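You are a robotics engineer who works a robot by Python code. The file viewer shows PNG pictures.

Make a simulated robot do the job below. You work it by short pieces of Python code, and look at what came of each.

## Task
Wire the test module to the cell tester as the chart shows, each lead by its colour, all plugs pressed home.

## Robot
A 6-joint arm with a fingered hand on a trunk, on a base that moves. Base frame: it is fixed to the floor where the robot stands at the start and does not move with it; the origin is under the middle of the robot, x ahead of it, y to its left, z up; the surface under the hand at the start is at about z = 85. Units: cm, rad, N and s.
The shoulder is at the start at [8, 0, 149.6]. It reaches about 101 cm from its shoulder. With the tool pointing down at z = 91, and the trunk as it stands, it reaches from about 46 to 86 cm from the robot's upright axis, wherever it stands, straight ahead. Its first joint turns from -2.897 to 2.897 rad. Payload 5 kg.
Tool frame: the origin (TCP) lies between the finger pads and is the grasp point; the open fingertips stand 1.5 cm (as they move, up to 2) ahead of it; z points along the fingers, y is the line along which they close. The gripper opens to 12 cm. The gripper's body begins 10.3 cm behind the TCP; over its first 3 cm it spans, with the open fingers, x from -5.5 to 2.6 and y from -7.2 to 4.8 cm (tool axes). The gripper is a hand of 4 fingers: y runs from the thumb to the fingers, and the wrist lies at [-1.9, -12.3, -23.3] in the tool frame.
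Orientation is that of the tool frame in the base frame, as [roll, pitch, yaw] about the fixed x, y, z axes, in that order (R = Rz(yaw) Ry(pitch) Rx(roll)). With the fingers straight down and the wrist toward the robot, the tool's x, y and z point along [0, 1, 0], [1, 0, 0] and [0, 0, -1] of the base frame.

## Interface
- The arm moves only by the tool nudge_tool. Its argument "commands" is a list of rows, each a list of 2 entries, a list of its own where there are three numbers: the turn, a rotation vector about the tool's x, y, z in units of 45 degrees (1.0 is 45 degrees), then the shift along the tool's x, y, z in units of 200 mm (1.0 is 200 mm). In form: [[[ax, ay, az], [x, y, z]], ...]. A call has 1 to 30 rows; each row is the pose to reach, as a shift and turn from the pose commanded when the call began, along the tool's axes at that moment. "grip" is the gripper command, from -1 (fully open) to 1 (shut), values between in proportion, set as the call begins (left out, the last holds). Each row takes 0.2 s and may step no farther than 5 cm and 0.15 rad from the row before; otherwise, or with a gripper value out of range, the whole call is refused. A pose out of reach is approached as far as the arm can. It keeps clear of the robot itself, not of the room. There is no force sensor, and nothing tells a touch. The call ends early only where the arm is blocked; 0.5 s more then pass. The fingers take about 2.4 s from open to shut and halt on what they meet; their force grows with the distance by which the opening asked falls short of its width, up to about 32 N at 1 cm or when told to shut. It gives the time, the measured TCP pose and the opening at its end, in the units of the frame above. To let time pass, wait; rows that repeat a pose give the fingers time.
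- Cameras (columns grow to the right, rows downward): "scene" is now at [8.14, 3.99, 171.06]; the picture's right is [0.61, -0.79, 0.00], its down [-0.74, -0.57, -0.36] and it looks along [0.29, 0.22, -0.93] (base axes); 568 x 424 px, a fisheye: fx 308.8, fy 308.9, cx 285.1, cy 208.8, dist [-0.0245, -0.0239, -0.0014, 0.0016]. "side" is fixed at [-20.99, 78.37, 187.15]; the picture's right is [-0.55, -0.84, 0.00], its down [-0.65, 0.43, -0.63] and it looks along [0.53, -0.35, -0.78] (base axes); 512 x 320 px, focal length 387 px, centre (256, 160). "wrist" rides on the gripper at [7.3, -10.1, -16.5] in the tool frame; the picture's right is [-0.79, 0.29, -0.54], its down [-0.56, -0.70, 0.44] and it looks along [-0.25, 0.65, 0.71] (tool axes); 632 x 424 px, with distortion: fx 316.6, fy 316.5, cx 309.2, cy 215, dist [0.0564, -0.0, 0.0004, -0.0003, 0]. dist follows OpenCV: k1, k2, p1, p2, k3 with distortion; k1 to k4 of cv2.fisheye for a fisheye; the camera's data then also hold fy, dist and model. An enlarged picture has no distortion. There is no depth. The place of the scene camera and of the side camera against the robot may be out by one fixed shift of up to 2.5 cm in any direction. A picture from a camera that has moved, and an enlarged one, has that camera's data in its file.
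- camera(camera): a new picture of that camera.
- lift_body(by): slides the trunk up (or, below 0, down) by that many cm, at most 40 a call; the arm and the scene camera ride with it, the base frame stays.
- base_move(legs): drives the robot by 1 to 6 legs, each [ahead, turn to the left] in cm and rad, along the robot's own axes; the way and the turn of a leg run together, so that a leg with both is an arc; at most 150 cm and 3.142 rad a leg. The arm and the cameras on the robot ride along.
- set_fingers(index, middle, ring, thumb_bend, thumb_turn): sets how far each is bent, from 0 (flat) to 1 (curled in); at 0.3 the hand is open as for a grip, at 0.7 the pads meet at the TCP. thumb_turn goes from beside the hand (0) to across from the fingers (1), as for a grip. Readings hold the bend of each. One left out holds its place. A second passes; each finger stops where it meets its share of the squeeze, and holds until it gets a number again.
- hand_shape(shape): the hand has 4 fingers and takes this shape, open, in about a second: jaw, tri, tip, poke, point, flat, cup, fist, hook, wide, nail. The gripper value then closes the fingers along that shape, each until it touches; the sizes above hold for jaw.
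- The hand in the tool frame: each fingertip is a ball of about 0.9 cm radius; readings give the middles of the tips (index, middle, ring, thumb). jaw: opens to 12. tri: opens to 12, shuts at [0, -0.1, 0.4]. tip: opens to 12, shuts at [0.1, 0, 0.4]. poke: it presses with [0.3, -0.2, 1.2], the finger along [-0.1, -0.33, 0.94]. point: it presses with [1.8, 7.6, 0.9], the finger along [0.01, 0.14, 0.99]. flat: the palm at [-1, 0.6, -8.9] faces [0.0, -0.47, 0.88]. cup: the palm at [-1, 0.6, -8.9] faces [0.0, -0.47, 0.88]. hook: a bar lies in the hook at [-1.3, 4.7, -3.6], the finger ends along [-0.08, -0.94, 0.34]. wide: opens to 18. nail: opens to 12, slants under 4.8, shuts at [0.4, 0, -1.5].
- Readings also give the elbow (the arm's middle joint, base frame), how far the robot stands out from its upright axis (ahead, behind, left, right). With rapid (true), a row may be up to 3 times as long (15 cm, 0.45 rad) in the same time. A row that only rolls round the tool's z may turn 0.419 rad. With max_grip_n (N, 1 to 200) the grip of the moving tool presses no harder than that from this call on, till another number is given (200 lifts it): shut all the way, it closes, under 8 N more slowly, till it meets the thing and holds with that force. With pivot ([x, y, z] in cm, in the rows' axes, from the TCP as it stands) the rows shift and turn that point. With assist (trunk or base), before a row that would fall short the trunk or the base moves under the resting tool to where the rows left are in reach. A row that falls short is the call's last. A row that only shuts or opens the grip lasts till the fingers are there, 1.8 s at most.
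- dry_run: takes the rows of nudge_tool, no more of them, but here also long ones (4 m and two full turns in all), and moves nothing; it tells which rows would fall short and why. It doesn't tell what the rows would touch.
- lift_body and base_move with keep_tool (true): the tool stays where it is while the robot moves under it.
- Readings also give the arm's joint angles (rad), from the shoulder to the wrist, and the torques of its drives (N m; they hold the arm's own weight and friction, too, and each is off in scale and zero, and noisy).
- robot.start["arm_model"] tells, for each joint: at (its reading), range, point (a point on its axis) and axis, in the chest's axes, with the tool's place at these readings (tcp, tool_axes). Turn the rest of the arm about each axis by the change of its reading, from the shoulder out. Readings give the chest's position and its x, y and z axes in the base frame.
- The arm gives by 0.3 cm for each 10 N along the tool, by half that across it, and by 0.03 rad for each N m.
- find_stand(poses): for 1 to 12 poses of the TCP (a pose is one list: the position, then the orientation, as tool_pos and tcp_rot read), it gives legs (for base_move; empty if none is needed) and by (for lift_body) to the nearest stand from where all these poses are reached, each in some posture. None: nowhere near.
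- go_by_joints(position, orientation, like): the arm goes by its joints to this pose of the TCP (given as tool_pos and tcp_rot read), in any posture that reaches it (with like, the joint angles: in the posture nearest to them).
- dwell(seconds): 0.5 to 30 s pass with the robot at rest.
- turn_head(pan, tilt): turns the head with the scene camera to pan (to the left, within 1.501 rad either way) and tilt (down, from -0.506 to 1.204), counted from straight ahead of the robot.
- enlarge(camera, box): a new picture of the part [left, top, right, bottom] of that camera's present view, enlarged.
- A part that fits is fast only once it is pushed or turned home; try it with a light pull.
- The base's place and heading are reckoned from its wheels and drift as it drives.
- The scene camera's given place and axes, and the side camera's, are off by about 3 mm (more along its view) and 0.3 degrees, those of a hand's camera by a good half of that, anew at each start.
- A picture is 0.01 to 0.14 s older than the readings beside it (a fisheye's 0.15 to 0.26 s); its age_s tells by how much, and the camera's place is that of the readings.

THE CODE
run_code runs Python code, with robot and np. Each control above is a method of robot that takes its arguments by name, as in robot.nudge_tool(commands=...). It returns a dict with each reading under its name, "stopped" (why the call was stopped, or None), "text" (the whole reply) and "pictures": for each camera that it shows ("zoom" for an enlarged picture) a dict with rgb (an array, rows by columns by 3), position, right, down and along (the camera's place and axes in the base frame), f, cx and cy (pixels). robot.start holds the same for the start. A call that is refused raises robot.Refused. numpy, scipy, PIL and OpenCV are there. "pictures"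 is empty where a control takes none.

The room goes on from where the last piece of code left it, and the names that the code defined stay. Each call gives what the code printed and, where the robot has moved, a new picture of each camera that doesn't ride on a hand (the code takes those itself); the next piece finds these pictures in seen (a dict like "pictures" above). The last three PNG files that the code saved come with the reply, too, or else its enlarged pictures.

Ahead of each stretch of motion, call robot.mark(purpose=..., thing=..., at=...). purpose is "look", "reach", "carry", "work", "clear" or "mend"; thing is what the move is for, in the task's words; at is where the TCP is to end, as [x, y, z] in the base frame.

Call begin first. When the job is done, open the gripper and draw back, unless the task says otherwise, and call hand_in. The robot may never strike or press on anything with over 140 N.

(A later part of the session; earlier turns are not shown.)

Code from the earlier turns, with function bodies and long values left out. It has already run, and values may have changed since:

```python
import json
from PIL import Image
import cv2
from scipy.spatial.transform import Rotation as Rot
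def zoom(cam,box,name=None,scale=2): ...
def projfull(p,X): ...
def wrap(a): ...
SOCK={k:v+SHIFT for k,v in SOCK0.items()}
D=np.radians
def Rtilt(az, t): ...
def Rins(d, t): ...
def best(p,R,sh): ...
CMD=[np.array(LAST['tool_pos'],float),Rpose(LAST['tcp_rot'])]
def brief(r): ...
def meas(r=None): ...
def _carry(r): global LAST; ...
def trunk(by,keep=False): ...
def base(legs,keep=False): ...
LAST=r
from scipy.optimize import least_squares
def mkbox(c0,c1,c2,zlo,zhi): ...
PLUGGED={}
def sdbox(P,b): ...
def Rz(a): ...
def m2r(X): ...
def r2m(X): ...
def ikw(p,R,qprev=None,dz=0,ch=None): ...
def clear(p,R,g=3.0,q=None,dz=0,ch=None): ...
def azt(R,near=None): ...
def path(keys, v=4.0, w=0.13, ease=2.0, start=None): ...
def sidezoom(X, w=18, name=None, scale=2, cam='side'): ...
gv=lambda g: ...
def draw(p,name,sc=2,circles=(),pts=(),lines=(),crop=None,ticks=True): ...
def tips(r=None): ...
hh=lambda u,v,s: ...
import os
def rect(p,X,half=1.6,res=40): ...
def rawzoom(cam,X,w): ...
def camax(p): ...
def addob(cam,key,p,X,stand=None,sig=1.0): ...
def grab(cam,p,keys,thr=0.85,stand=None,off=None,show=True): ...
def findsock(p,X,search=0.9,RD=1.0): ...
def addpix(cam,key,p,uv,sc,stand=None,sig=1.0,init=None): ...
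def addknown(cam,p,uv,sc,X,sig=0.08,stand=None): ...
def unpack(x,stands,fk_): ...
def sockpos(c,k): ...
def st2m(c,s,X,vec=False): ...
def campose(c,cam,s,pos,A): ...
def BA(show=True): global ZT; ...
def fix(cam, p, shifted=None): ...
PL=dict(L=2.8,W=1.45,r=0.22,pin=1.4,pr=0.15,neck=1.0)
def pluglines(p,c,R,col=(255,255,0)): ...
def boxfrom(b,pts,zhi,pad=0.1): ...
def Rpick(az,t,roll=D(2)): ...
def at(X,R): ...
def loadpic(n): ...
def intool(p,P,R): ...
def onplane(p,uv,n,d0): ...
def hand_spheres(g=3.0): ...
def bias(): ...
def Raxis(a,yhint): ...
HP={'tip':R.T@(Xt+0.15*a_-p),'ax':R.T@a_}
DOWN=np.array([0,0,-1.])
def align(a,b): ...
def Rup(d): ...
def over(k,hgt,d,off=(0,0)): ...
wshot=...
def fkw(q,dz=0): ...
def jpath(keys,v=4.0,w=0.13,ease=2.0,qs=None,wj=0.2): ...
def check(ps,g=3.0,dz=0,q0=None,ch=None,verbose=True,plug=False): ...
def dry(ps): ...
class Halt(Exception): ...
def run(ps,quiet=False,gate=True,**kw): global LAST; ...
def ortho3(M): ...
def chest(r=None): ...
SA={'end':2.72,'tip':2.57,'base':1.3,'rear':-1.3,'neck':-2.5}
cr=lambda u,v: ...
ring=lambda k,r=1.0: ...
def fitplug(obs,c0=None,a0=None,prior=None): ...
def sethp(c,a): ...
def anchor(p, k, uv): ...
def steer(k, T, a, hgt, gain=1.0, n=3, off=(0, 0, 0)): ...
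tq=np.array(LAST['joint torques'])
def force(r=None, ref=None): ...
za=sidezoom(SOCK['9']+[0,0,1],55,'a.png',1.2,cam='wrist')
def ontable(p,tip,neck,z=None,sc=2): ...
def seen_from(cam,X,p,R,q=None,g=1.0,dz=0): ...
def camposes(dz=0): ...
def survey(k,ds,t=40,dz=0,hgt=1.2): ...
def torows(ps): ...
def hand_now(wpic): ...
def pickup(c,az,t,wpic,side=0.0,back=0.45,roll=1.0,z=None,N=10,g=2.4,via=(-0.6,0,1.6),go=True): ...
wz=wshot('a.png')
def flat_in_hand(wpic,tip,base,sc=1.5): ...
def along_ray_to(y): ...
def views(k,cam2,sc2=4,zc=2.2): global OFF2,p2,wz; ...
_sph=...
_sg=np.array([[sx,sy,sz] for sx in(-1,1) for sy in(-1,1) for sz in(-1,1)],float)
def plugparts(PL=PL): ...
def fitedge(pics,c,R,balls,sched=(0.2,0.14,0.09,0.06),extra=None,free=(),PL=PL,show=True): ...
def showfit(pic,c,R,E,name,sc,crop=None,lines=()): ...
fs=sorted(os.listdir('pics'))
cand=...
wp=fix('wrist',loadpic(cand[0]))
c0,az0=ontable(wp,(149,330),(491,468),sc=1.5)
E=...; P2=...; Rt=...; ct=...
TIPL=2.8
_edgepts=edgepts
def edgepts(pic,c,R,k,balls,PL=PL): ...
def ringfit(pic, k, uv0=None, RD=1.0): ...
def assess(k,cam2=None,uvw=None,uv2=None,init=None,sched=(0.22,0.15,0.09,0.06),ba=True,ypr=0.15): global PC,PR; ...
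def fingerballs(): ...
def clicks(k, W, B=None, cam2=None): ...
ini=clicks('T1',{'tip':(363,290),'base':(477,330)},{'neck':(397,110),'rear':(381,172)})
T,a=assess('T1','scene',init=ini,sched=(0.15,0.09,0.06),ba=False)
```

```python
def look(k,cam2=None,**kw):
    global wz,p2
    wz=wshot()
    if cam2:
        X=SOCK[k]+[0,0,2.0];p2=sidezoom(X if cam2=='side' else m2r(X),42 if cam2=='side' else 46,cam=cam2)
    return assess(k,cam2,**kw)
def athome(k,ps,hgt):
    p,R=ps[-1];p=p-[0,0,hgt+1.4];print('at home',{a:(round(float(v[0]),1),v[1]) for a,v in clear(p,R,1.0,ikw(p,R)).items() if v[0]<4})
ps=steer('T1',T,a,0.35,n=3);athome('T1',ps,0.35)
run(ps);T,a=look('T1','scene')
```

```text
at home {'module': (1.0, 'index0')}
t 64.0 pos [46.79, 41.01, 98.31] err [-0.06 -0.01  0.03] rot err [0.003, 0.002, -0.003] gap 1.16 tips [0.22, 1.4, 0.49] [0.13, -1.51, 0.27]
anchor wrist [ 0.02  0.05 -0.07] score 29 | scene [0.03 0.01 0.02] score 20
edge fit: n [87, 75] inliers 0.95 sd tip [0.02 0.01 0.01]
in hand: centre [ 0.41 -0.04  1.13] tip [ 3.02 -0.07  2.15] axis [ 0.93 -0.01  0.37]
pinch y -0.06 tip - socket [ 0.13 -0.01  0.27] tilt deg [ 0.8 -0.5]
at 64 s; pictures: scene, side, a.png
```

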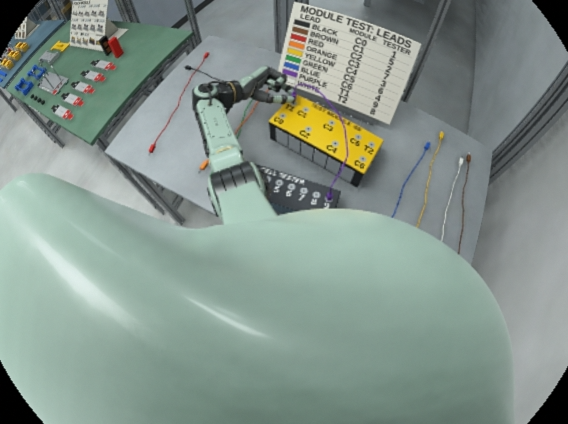

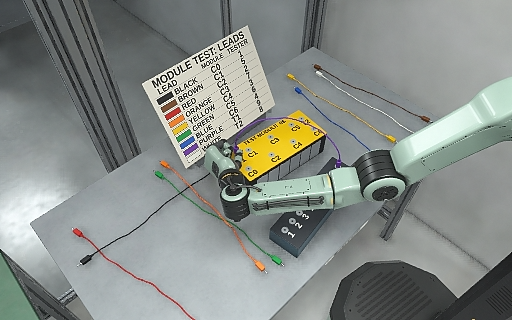

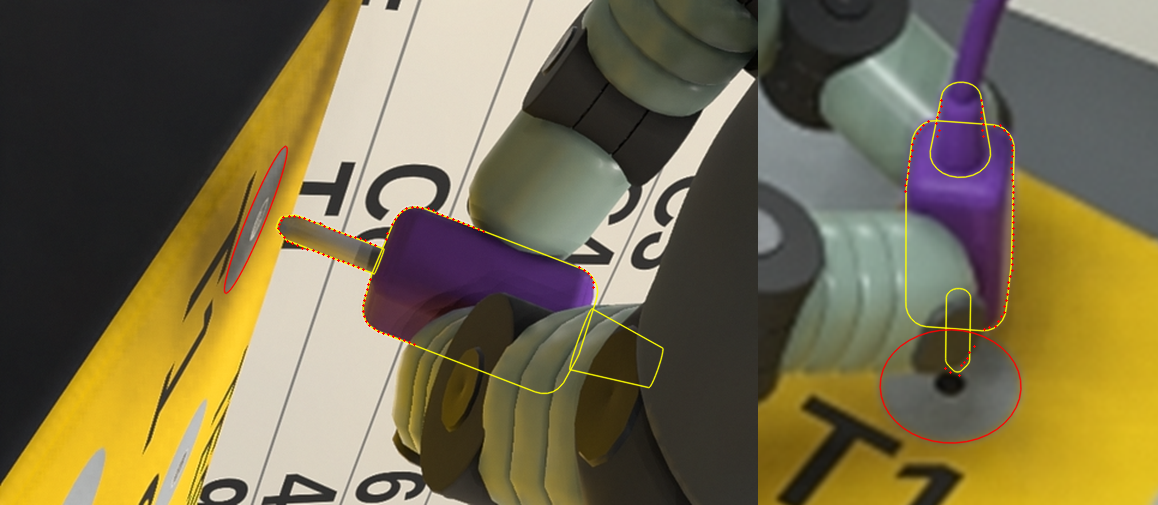

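```python
def enter(k,T,a,depth=0.5):
    global tq,ZREF
    robot.mark(purpose='work',thing=f'{COL} plug into socket {k}',at=(meas()[0]+m2r(SOCK[k])-T-[0,0,1.4]).tolist())
    h0=(T-m2r(SOCK[k]))[2];h1=min(h0,0.25)
    ps=steer(k,T,a,h1,gain=0.7,n=2);p0,R0=ps[-1];ZREF=p0[2]-h1
    ps+=[(p0-[0,0,z],R0) for z in (0.12,h1+0.08,h1+depth*0.6,h1+depth)]
    tq=np.array(LAST['joint torques']);run(ps);print('force',force(ref=tq))
COL='purple'
enter('T1',T,a);T,a=look('T1','scene',ba=False)
```

```text
t 65.7 pos [46.74, 40.93, 97.63] err [-0.02 -0.08  0.11] rot err [0.002, -0.003, -0.004] gap 1.18 tips [0.22, 1.4, 0.49] [0.13, -1.51, 0.27]
force [-0.43  1.03  2.88]
anchor wrist [0.01 0.   0.07] score 23 | scene [0.01 0.03 0.03] score 16
edge fit: n [79, 76] inliers 0.95 sd tip [0.02 0.01 0.01]
in hand: centre [ 0.3  -0.05  1.01] tip [ 2.91 -0.06  2.02] axis [ 0.93 -0.    0.36]
pinch y -0.06 tip - socket [ 0.03  0.   -0.27] tilt deg [0.7 0.2]
at 66 s; pictures: scene, side, a.png
```

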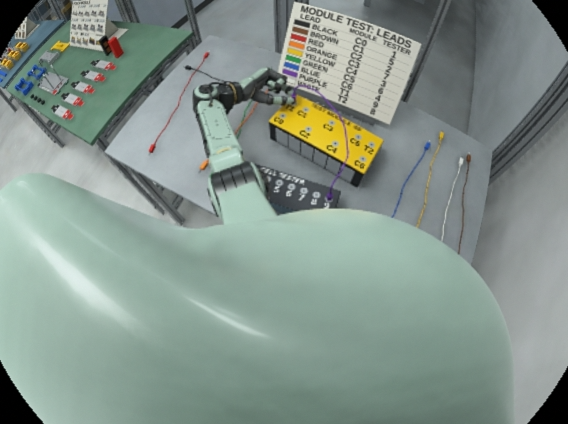

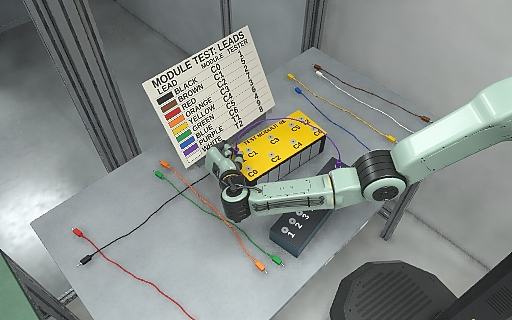

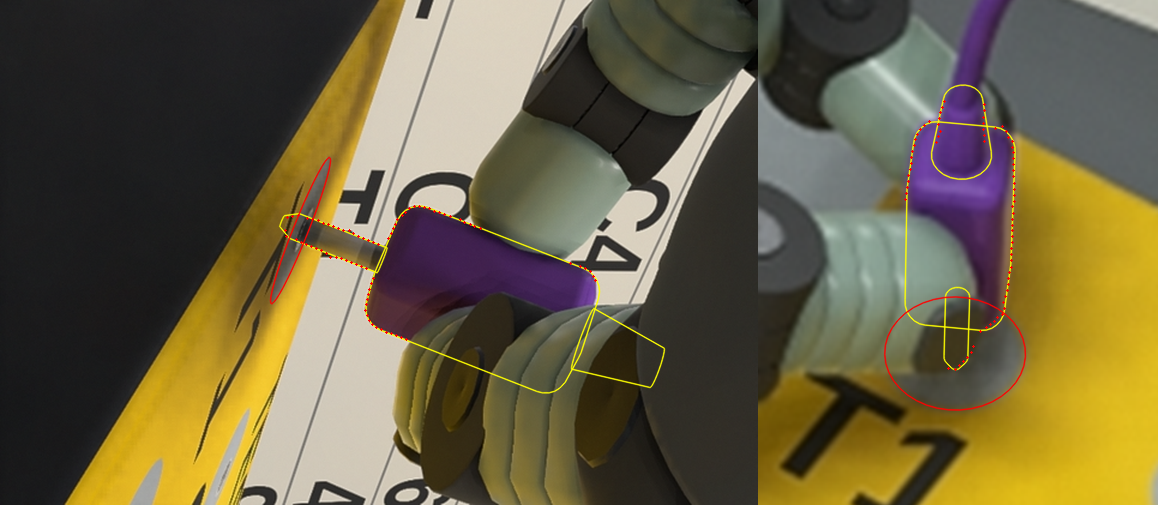

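```python
def gapshot(name='b.png',sc=1.2): return zoom('wrist',[222,245,327,315],name,sc)
def press(dist,N=30,first=True):
    p0,R0=CMD[0].copy(),CMD[1].copy();n=max(2,int(np.ceil(dist/0.35)))
    r=run([(p0,R0)]*first+[(p0-[0,0,z],R0) for z in np.arange(1,n+1)/n*dist],gate=False,grip=1,max_grip_n=N);print('force',force(ref=tq))
press(1.13+0.65);gapshot();
T,a=look('T1','scene',ba=False)
```

```text
t 67.5 pos [46.69, 41.04, 96.76] err [-0.07  0.03  1.02] rot err [0.007, -0.015, -0.003] gap 0.96 tips [0.23, 1.39, 0.37] [-0.42, -1.22, 0.2]
force [-0.58  1.49 19.06]
anchor wrist [ 0.05  0.08 -0.09] score 14 | scene [0.02 0.01 0.02] score 15
edge fit: n [40, 73] inliers 0.89 sd tip [0.03 0.02 0.01]
in hand: centre [0.38 0.13 1.06] tip [ 2.92 -0.09  2.24] axis [ 0.9  -0.08  0.42]
pinch y 0.08 tip - socket [ 0.1  -0.06 -1.22] tilt deg [-0.6 -4.8]
at 68 s; pictures: scene, side, b.png, a.png
```

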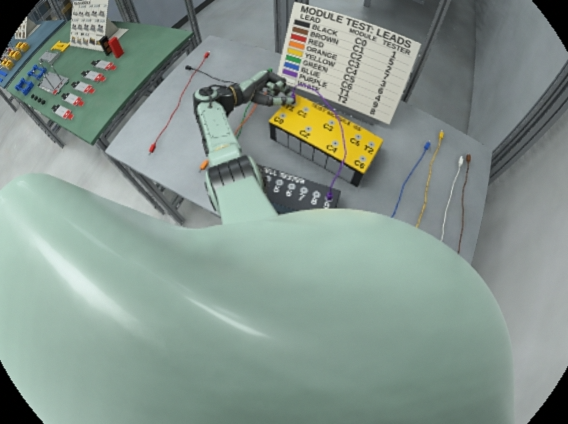

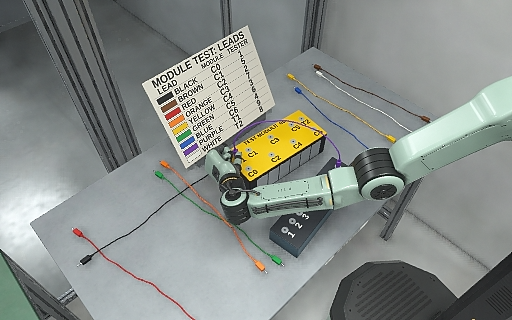

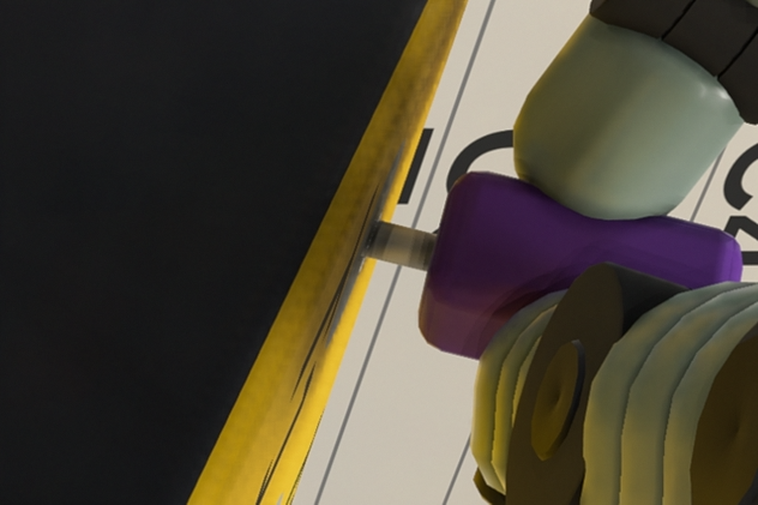

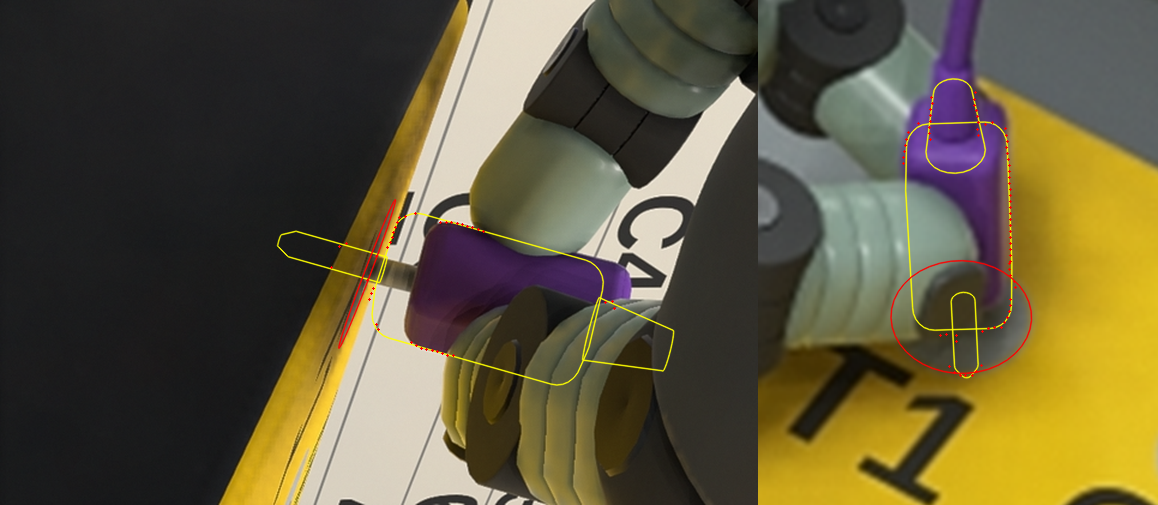

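```python
T,a=assess('T1','scene',ba=False,init=(PC+[0,0,0.4],PR))
```

```text
anchor wrist [ 0.05  0.08 -0.09] score 14 | scene [0.02 0.01 0.02] score 15
edge fit: n [65, 73] inliers 0.92 sd tip [0.02 0.01 0.01]
in hand: centre [-0.    0.2   0.89] tip [ 2.53 -0.11  2.05] axis [ 0.9  -0.11  0.42]
pinch y 0.08 tip - socket [ 0.05 -0.05 -0.79] tilt deg [-2.2 -5.6]
at 68 s; pictures: a.png
```

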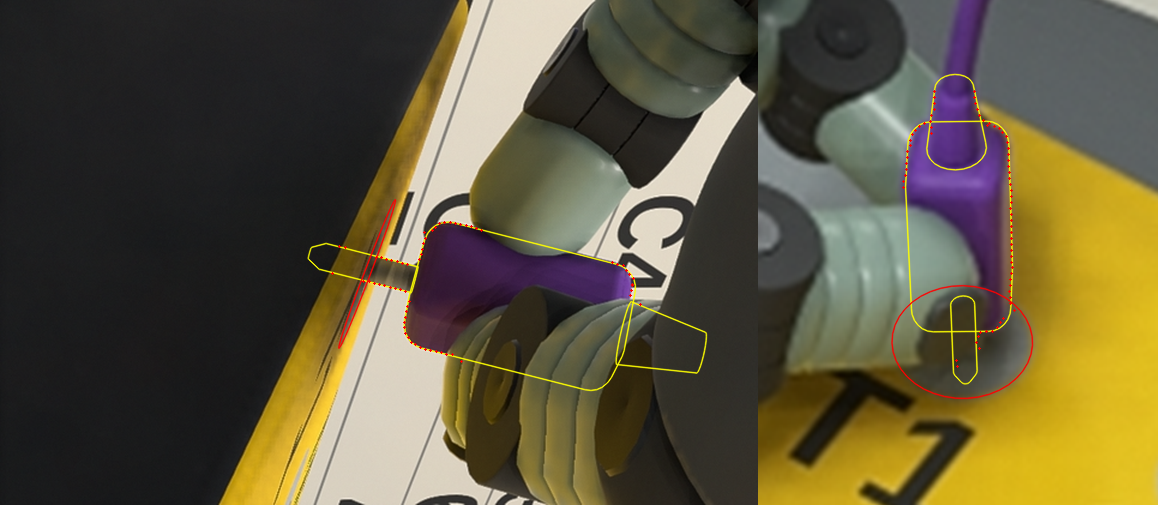

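```python
def nudge(d,n=2,**kw):
    p0,R0=CMD[0].copy(),CMD[1].copy();r=run([(p0+np.array(d)*s,R0) for s in np.arange(1,n+1)/n],gate=False,**kw);print('force',force(ref=tq));return r
c_prev,R_prev=PC.copy(),PR.copy()
nudge([a[0]*3.2,a[1]*3.2,-0.15],3);gapshot()
T,a=look('T1','scene',ba=False)
```

```text
t 68.5 pos [46.7, 41.07, 96.56] err [0.07 0.37 0.97] rot err [0.008, -0.018, 0.0] gap 0.96 tips [0.17, 1.41, 0.47] [-0.53, -1.14, 0.26]
force [ 1.61  6.51 19.16]
anchor wrist [ 0.04  0.08 -0.28] score 12 | scene [0.02 0.02 0.03] score 15
edge fit: n [55, 82] inliers 0.82 sd tip [0.02 0.01 0.01]
in hand: centre [0.02 0.18 0.93] tip [ 2.5  -0.36  2.12] axis [ 0.88 -0.19  0.43]
pinch y 0.14 tip - socket [-0.1  -0.21 -1.  ] tilt deg [-5.6 -8.7]
at 69 s; pictures: scene, side, b.png, a.png
```

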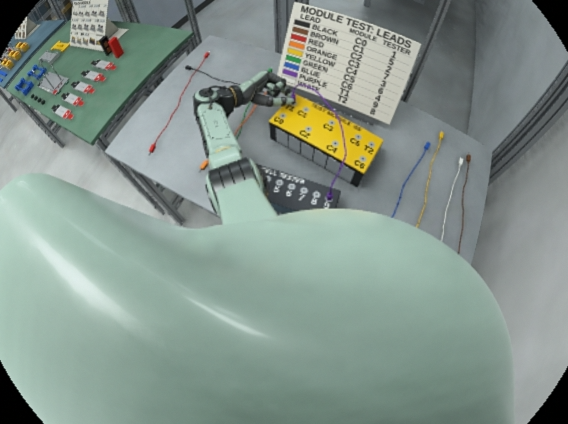

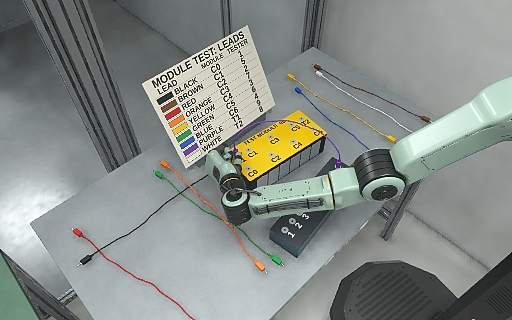

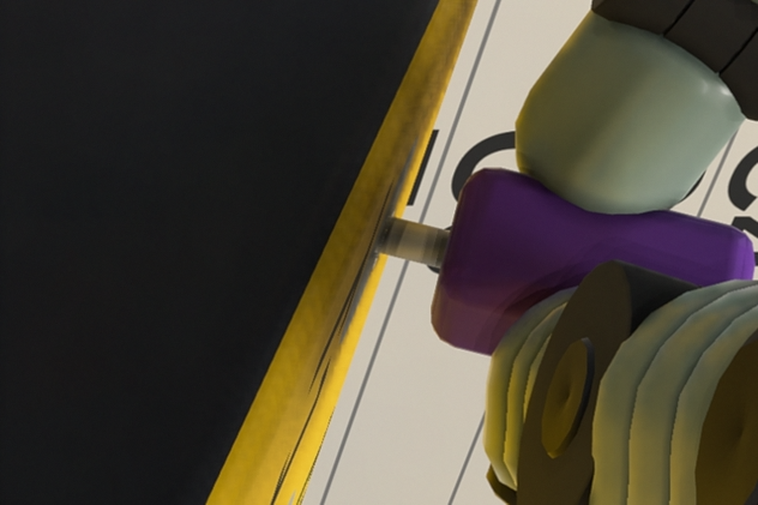

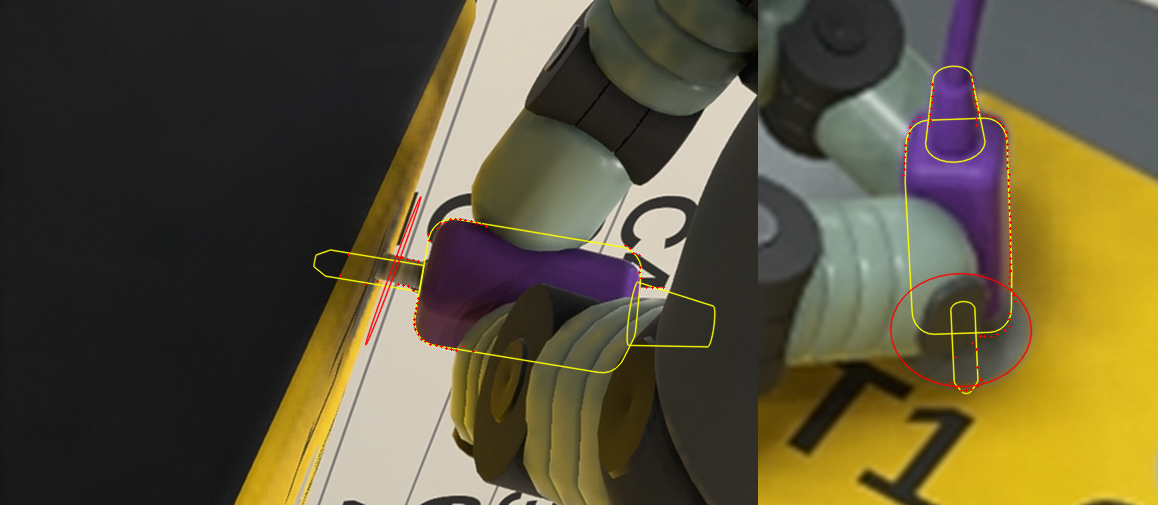

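```python
def turn_about(dR,X,dp=(0,0,0),n=3):
    p0,R0=CMD[0].copy(),CMD[1].copy();pm=meas()[0];v=Rot.from_matrix(dR).as_rotvec();out=[]
    for s in np.arange(1,n+1)/n:
        Rs=Rot.from_rotvec(v*s).as_matrix();out.append((p0+(X-pm)-Rs@(X-pm)+np.array(dp)*s,Rs@R0))
    return out
a0=R_prev[:,0];ps=turn_about(align(a0,DOWN),tips()[[0,3]].mean(0),(0,0.05,0))
print({k:(round(float(v[0]),1),v[1]) for k,v in clear(*ps[-1],1.0,ikw(*ps[-1])).items() if v[0]<4})
run(ps);print(force(ref=tq));gapshot()
p2=sidezoom(m2r(SOCK['T1']+[0,0,2]),46,cam='scene');draw(p2,'c.png',4,crop=(880,800,1400,1400));
```

```text
{'module': (-0.0, 'thumb0')}
t 70.1 pos [46.7, 40.97, 96.55] err [0.07 0.22 0.95] rot err [0.005, -0.013, -0.0] gap 0.96 tips [0.17, 1.41, 0.47] [-0.57, -1.14, 0.18]
[ 0.8   4.12 15.92]
at 70 s; pictures: scene, side, b.png, c.png
```

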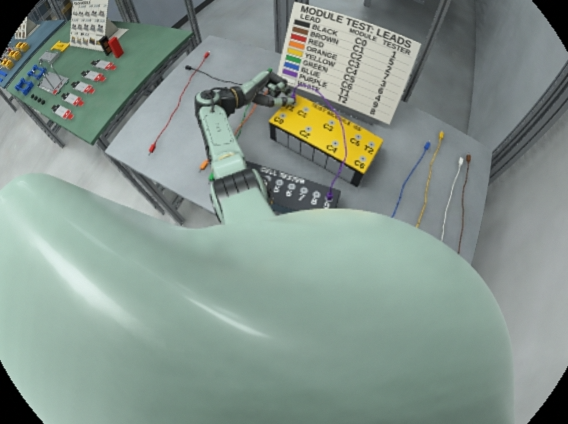

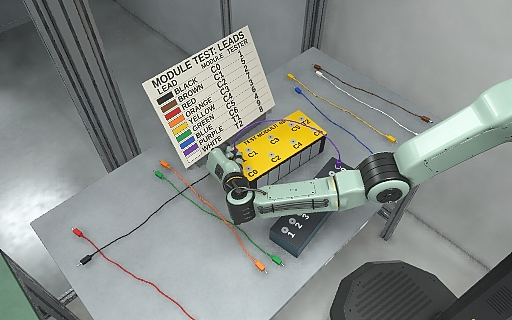

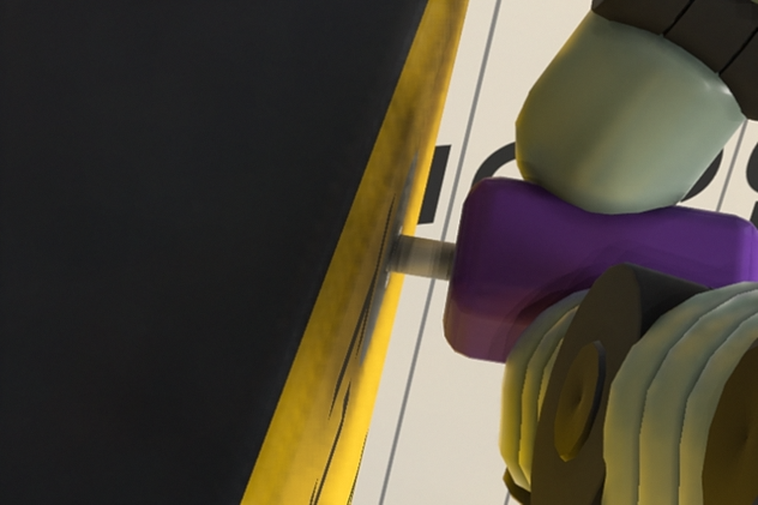

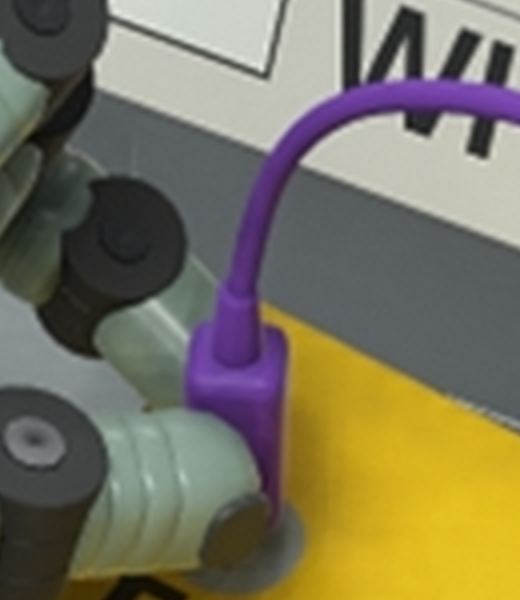

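```python
robot.mark(purpose='mend',thing='purple plug binding in socket T1, take it on its axis',at=(SOCK['T1']+[0,0,2.8]).tolist())
b0=np.array([-0.06,-0.02,0.05]);pm,Rm=meas()
run([(pm-b0+[0,0,0.25],CMD[1])]);print(force(ref=tq))
gapshot('c.png',1.0)
run([(CMD[0],CMD[1])]*2,grip=gv(2.3))
gapshot()
T,a=look('T1','scene',ba=False,init=(c_prev,R_prev),ypr=1.0)
```

```text
t 70.5 pos [46.77, 40.89, 96.65] err [ 0.01 -0.1  -0.1 ] rot err [-0.0, -0.001, -0.002] gap 0.94 tips [0.13, 1.41, 0.38] [-0.47, -1.18, 0.21]
[-2.5   1.06 -0.69]
t 72.5 pos [47.06, 40.86, 96.92] err [ 0.3  -0.13  0.17] rot err [-0.0, -0.001, -0.004] gap 2.54 tips [0.06, 2.13, 0.47] [-0.05, -2.21, 0.33]
anchor wrist [ 0.06  0.11 -0.09] score 20 | scene [-0.04  0.13  0.04] score 12
edge fit: n [90, 69] inliers 0.97 sd tip [0.02 0.01 0.01]
in hand: centre [ 0.18 -0.3   0.64] tip [ 2.74 -0.61  1.73] axis [ 0.91 -0.11  0.39]
pinch y -0.04 tip - socket [-0.11  0.14 -0.79] tilt deg [-1.5  1. ]
at 73 s; pictures: scene, side, c.png, b.png, a.png
```

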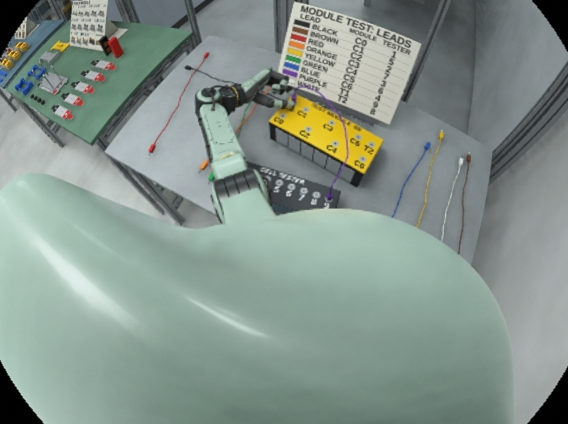

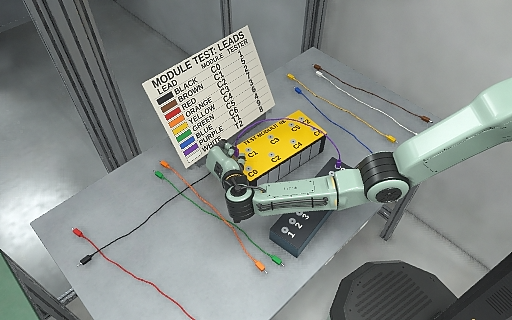

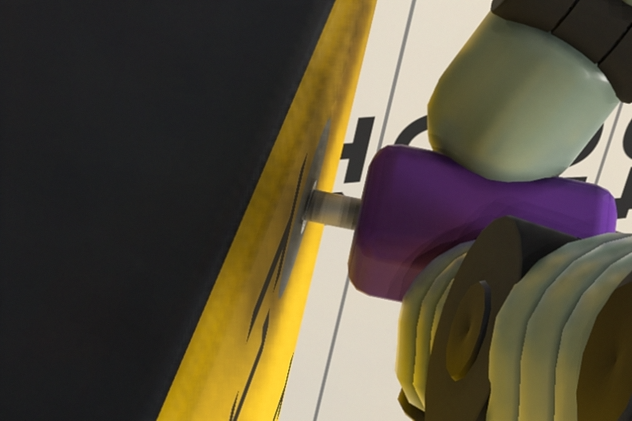

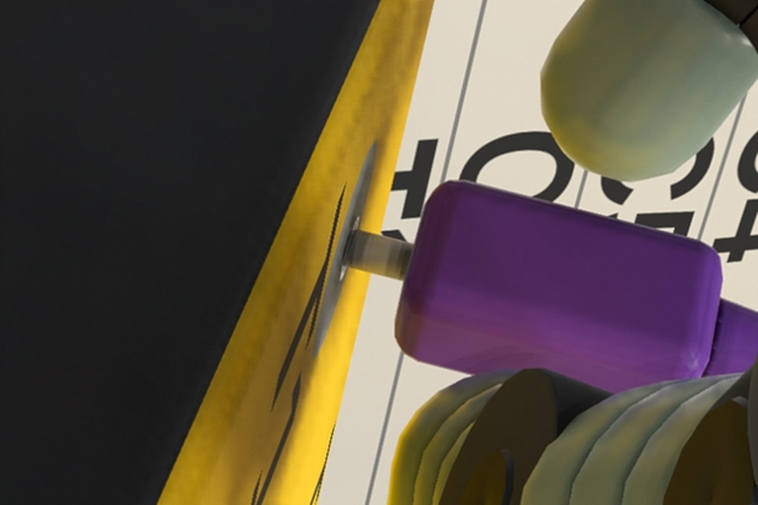

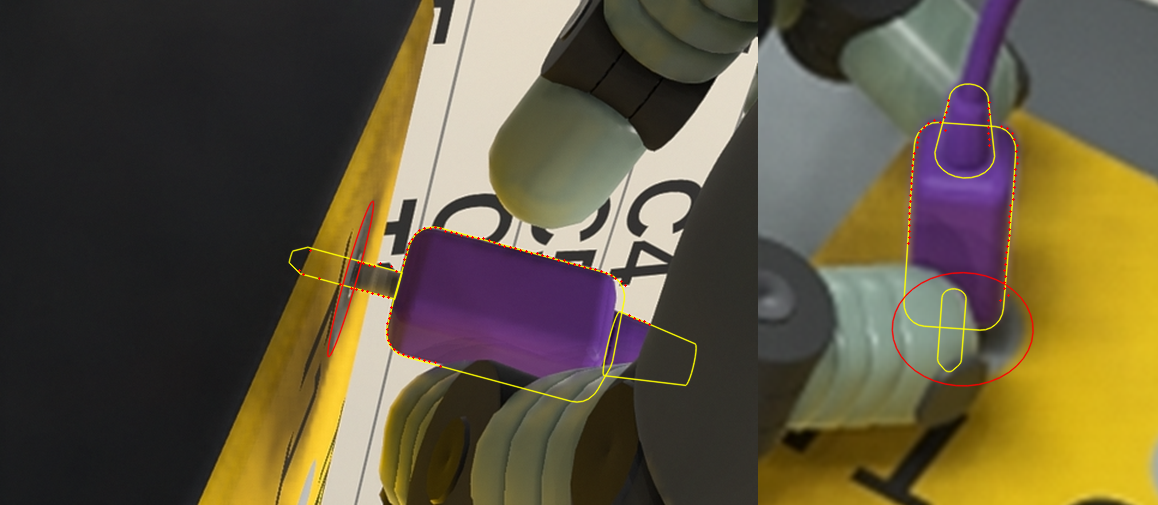

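```python
def regrip_pose(k,depth,t=None,hup=2.05,dlim=12):
    p,R=meas();az_,t_=azt(R);d=az_-np.pi
    y=PR[:,1];dy=wrap(4*(np.arctan2(y[1],y[0])-np.pi/2-d))/4
    print('faces off by %.0f deg'%np.degrees(dy));d+=np.clip(dy,-D(dlim),D(dlim))
    Rn=Rins(d,t if t is not None else t_+np.pi/2)
    X=m2r(SOCK[k])+[0,0,1.4-depth+hup]
    return (X-Rn@np.array([0.2,-0.08,0.45]),Rn)
kk=regrip_pose('T1',0.8,D(27));kk=(kk[0]-b0+[0,0,0.0],kk[1]);print(kk[0]-CMD[0])
ps=path([kk],v=0.5,w=0.06,ease=1);check(ps,2.3)
run(ps);tq=np.array(LAST['joint torques'])
run([(CMD[0],CMD[1])],grip=1,max_grip_n=30);print(force(ref=tq));gapshot('c.png',1.0)
robot.mark(purpose='work',thing='purple plug into socket T1',at=(meas()[0]-[0,0,0.6]).tolist())
press(1.5,first=False);gapshot();
```

```text
faces off by 5 deg
[ 0.32 -0.47  0.69]
4 rows; margin (0.67, 5.0, 0.0) elbow x 21.1 max dq 0.08 q end [-1.01  0.55  0.    1.03 -1.18 -1.3   0.18] {'module': (1.2, 'thumb0', 0)}
t 73.8 pos [47.2, 40.45, 97.48] err [ 0.12 -0.07  0.04] rot err [0.002, 0.0, -0.0] gap 2.52 tips [0.06, 2.13, 0.47] [-0.05, -2.21, 0.33]
t 75.3 pos [47.24, 40.5, 97.52] err [ 0.16 -0.02  0.08] rot err [0.001, -0.004, -0.001] gap 1.08 tips [0.25, 1.22, 0.51] [0.0, -1.5, 0.19]
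[1.63 0.6  1.37]
t 76.9 pos [47.2, 40.47, 96.79] err [ 0.12 -0.05  0.85] rot err [0.006, -0.016, -0.002] gap 1.04 tips [0.29, 1.16, 0.43] [-0.2, -1.44, 0.2]
force [ 2.83 -1.31 16.77]
at 77 s; pictures: scene, side, c.png, b.png
```

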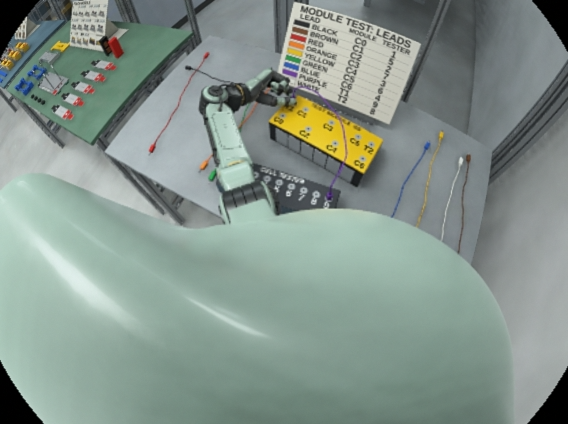

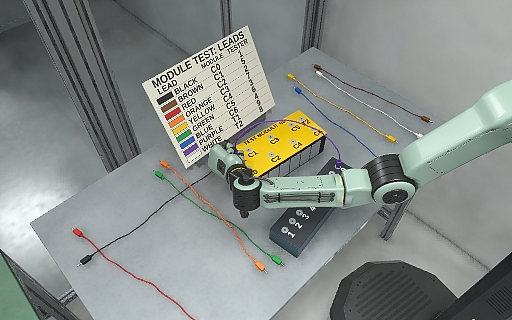

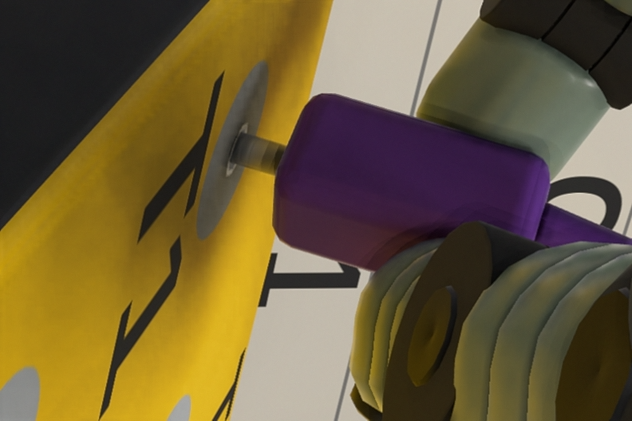

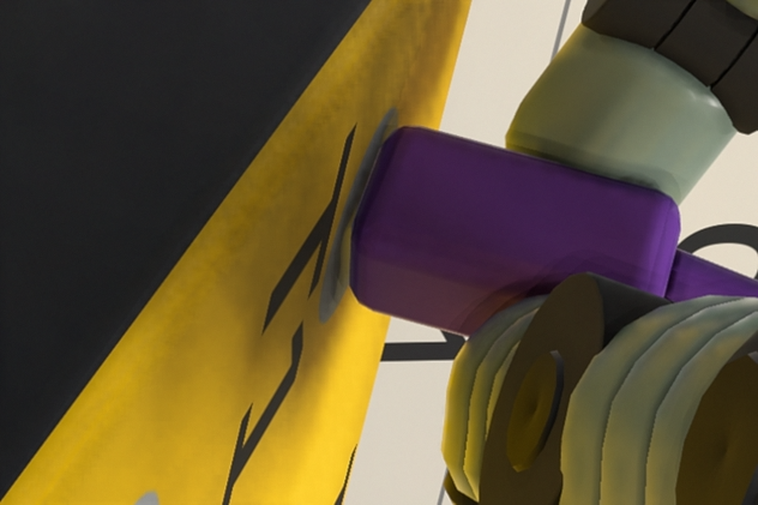

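```python
def seated(k,cam2=None):
    c0=m2r(SOCK[k])+[0,0,1.42];R0=Raxis(DOWN,meas()[1][:,1])
    return look(k,cam2,ba=False,init=(c0,R0),ypr=1.0,sched=(0.15,0.09,0.06))
T,a=seated('T1','scene')
```

```text
anchor wrist [ 0.04  0.1  -0.1 ] score 11 | scene [ 0.04  0.1  -0.1 ] score 10
edge fit: n [69, 39] inliers 0.92 sd tip [0.04 0.02 0.01]
in hand: centre [ 0.72 -0.08  0.57] tip [ 3.14 -0.17  1.97] axis [ 0.87 -0.03  0.5 ]
pinch y -0.14 tip - socket [ 0.18 -0.07 -1.36] tilt deg [ 1.  -3.1]
at 77 s; pictures: a.png
```

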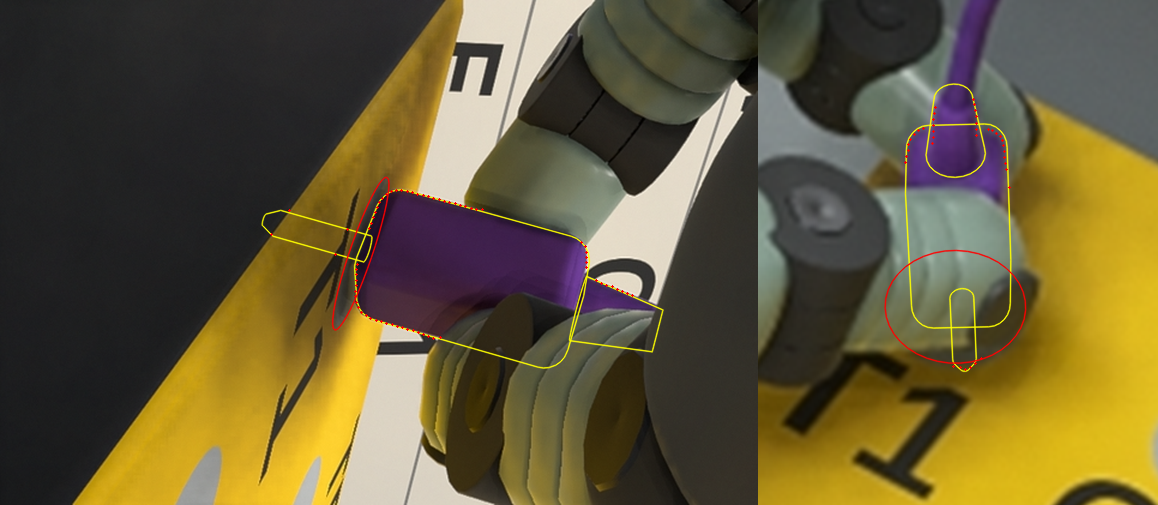

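```python
nudge([0,0,-0.3],1);A=gapshot(None)
e=meas()[0][2]-CMD[0][2]
nudge([0,0,e+0.28],3);B=gapshot(None)
def pair(pics,name='b.png',crop=(150,50,450,350),sc=1.6):
    ims=[np.asarray(p['rgb'])[crop[1]:crop[3],crop[0]:crop[2]] for p in pics];im=Image.fromarray(np.hstack(ims).astype(np.uint8));im.resize((int(im.width*sc),int(im.height*sc)),Image.LANCZOS).save(name)
pair([A,B])
```

```text
t 77.6 pos [47.09, 40.62, 96.61] err [0.01 0.1  0.97] rot err [0.006, -0.018, -0.002] gap 1.03 tips [0.29, 1.16, 0.43] [-0.46, -1.33, 0.18]
force [ 2.82 -2.33 18.  ]
t 78.4 pos [47.18, 40.32, 96.95] err [ 0.1  -0.2   0.06] rot err [0.005, -0.005, -0.001] gap 1.04 tips [0.3, 1.21, 0.56] [-0.19, -1.38, 0.16]
force [2.32 2.58 0.96]
at 78 s; pictures: scene, side, b.png
```

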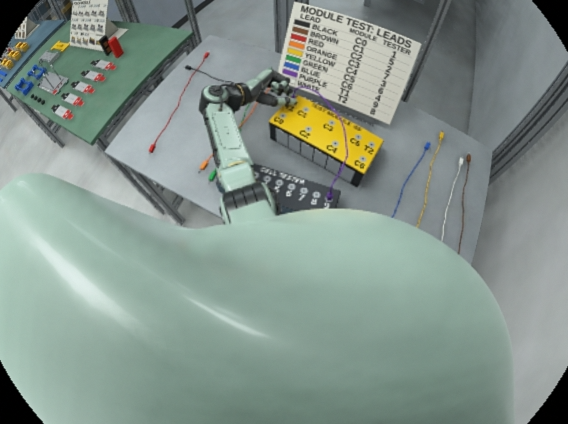

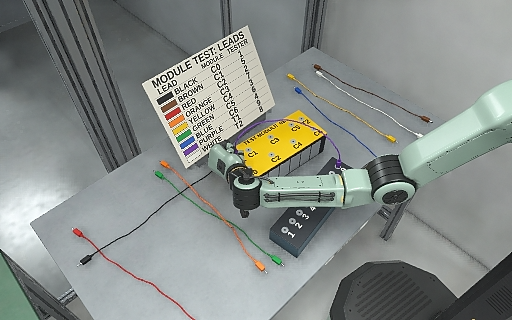

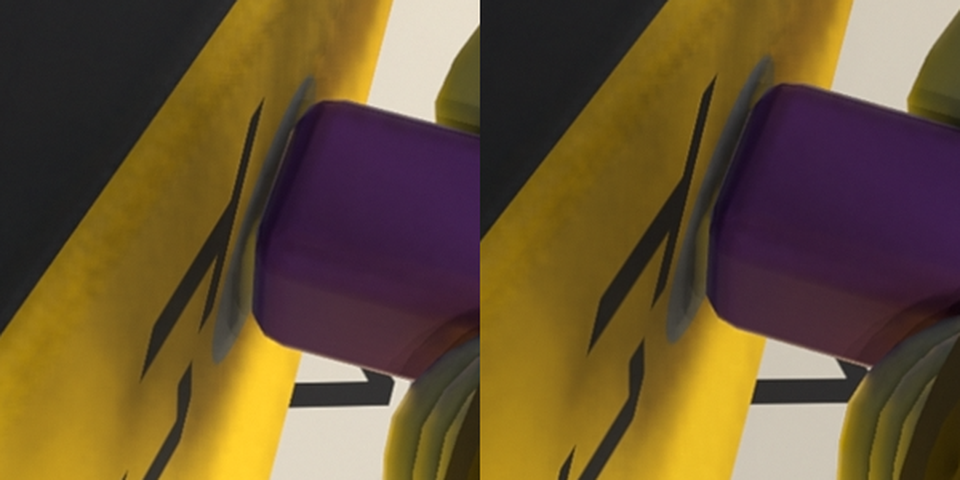

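```python
nudge([0,0,0.28],1);C=gapshot(None)
def release(k,back=3.6,up=3.0,g=2.8,down=0.2):
    p0,R0=CMD[0].copy()-[0,0,down],CMD[1].copy();fw=R0[:,2].copy();fw[2]=0;fw/=np.linalg.norm(fw)
    robot.mark(purpose='clear',thing=f'{COL} plug in socket {k}',at=(p0-back*fw+[0,0,up]).tolist())
    ps=[(p0,R0),(p0,R0),(p0+[0,0,.1],R0)]+[(p0+s*(np.array([0,0,up])-back*fw),R0) for s in (0.2,0.6,1.0)]
    run(ps,grip=gv(g));PLUGGED[k]=COL
release('T1')
Dd=sidezoom(m2r(SOCK['T1']+[0,0,1]),53,None,cam='wrist')
pair([B,C,Dd],crop=(120,50,420,370),sc=1.3)
sn=sidezoom(m2r((38,25,95)),62,'c.png',1.6,cam='scene')
```

```text
t 78.7 pos [47.09, 40.31, 96.95] err [ 0.01 -0.21 -0.22] rot err [0.002, -0.001, -0.002] gap 1.04 tips [0.3, 1.21, 0.56] [-0.05, -1.46, 0.2]
force [ 3.17  2.37 -3.85]
t 80.4 pos [44.74, 43.18, 100.02] err [-0.29 -0.31  0.05] rot err [0.002, -0.001, -0.001] gap 2.96 tips [0.13, 2.29, 0.57] [-0.01, -2.36, 0.22]
at 80 s; pictures: scene, side, b.png, c.png
```

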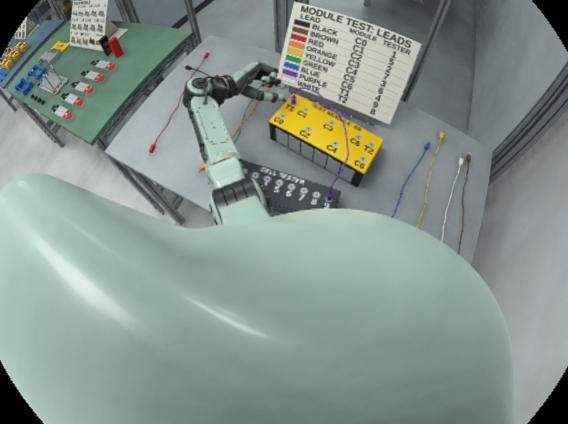

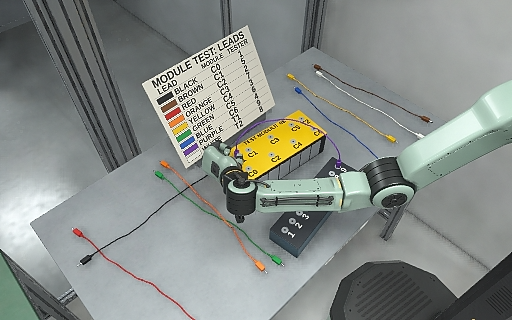

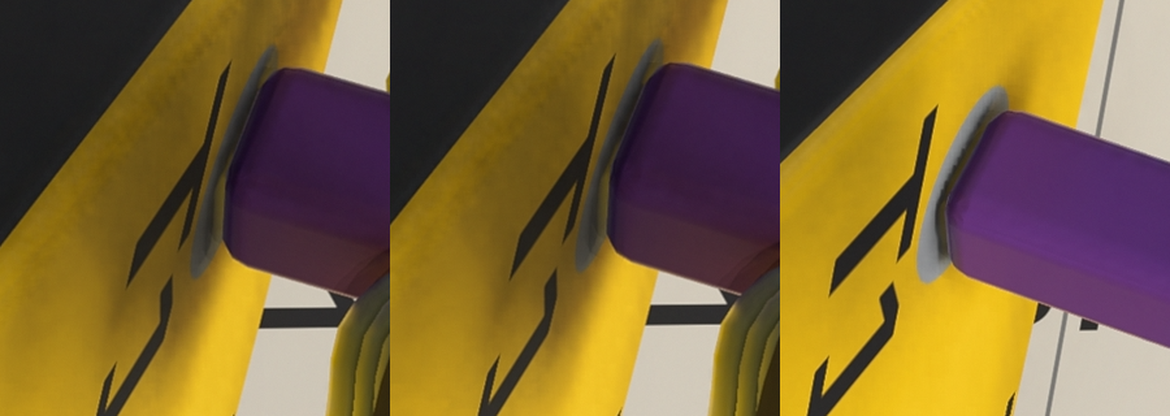

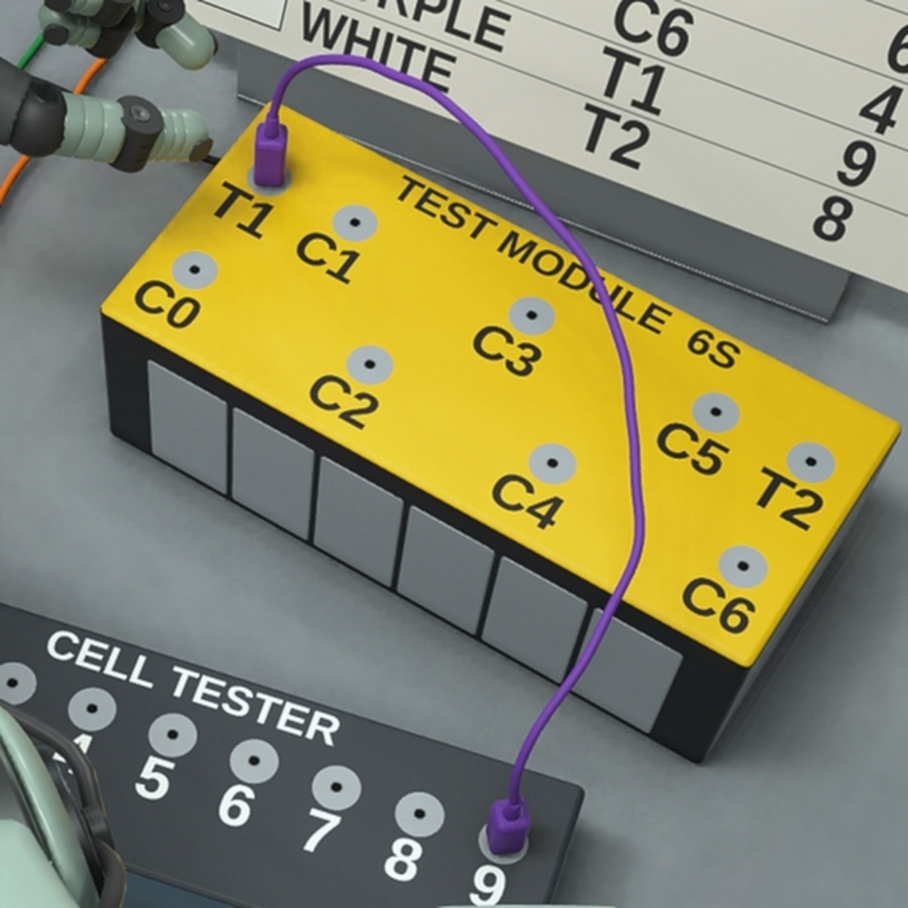

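```python
def seatgap(k,pic,yhint=None,name=None):
    w=fix('wrist',pic);uv,s=ringfit(w,k);w,e=anchor(w,k,uv);X=m2r(SOCK[k]);best=None
    for sp in (0,22,45,67):
        c,Rp,_,E=fitedge([w],X+[0,0,1.43],Rz(D(sp))@Raxis(DOWN,np.array([0,1.,0])),None,(0.15,0.1,0.06),extra=lambda c,R:list((c+1.4*R[:,0]-X)[:2]/0.01)+list(R[:2,0]/0.02),show=False)
        parts=plugparts();res=[abs((projfull(w,Rp@(parts[n][a]*(1-f)+parts[n][b]*f)+c)-u)@nn)/ppc for n,a,b,f,u,nn,ppc in E[0] if n==0]
        sc=np.sum(np.array(res)<0.015)
        if best is None or sc>best[0]: best=(sc,c,Rp,E)
    sc,c,Rp,E=best;print(k,'gap %.3f'%((c+1.4*Rp[:,0]-X)[2]),'good pts',sc,'ring score %.0f'%s,'tilt',np.degrees(Rp[:2,0]).round(1))
    return showfit(w,c,Rp,E[0],name,1.0,lines=[ring(k)])
im1=seatgap('T1',Dd);im2=seatgap('9',za)
Image.fromarray(np.hstack([im1[:,100:560],im2[:,100:560]])).save('a.png')
sb=sidezoom((40,25,97),70,'b.png')
```

```text
T1 gap 0.028 good pts 91 ring score 21 tilt [-2.   1.6]
9 gap 0.007 good pts 85 ring score 21 tilt [ 0.5 -0.1]
at 80 s; pictures: a.png, b.png
```

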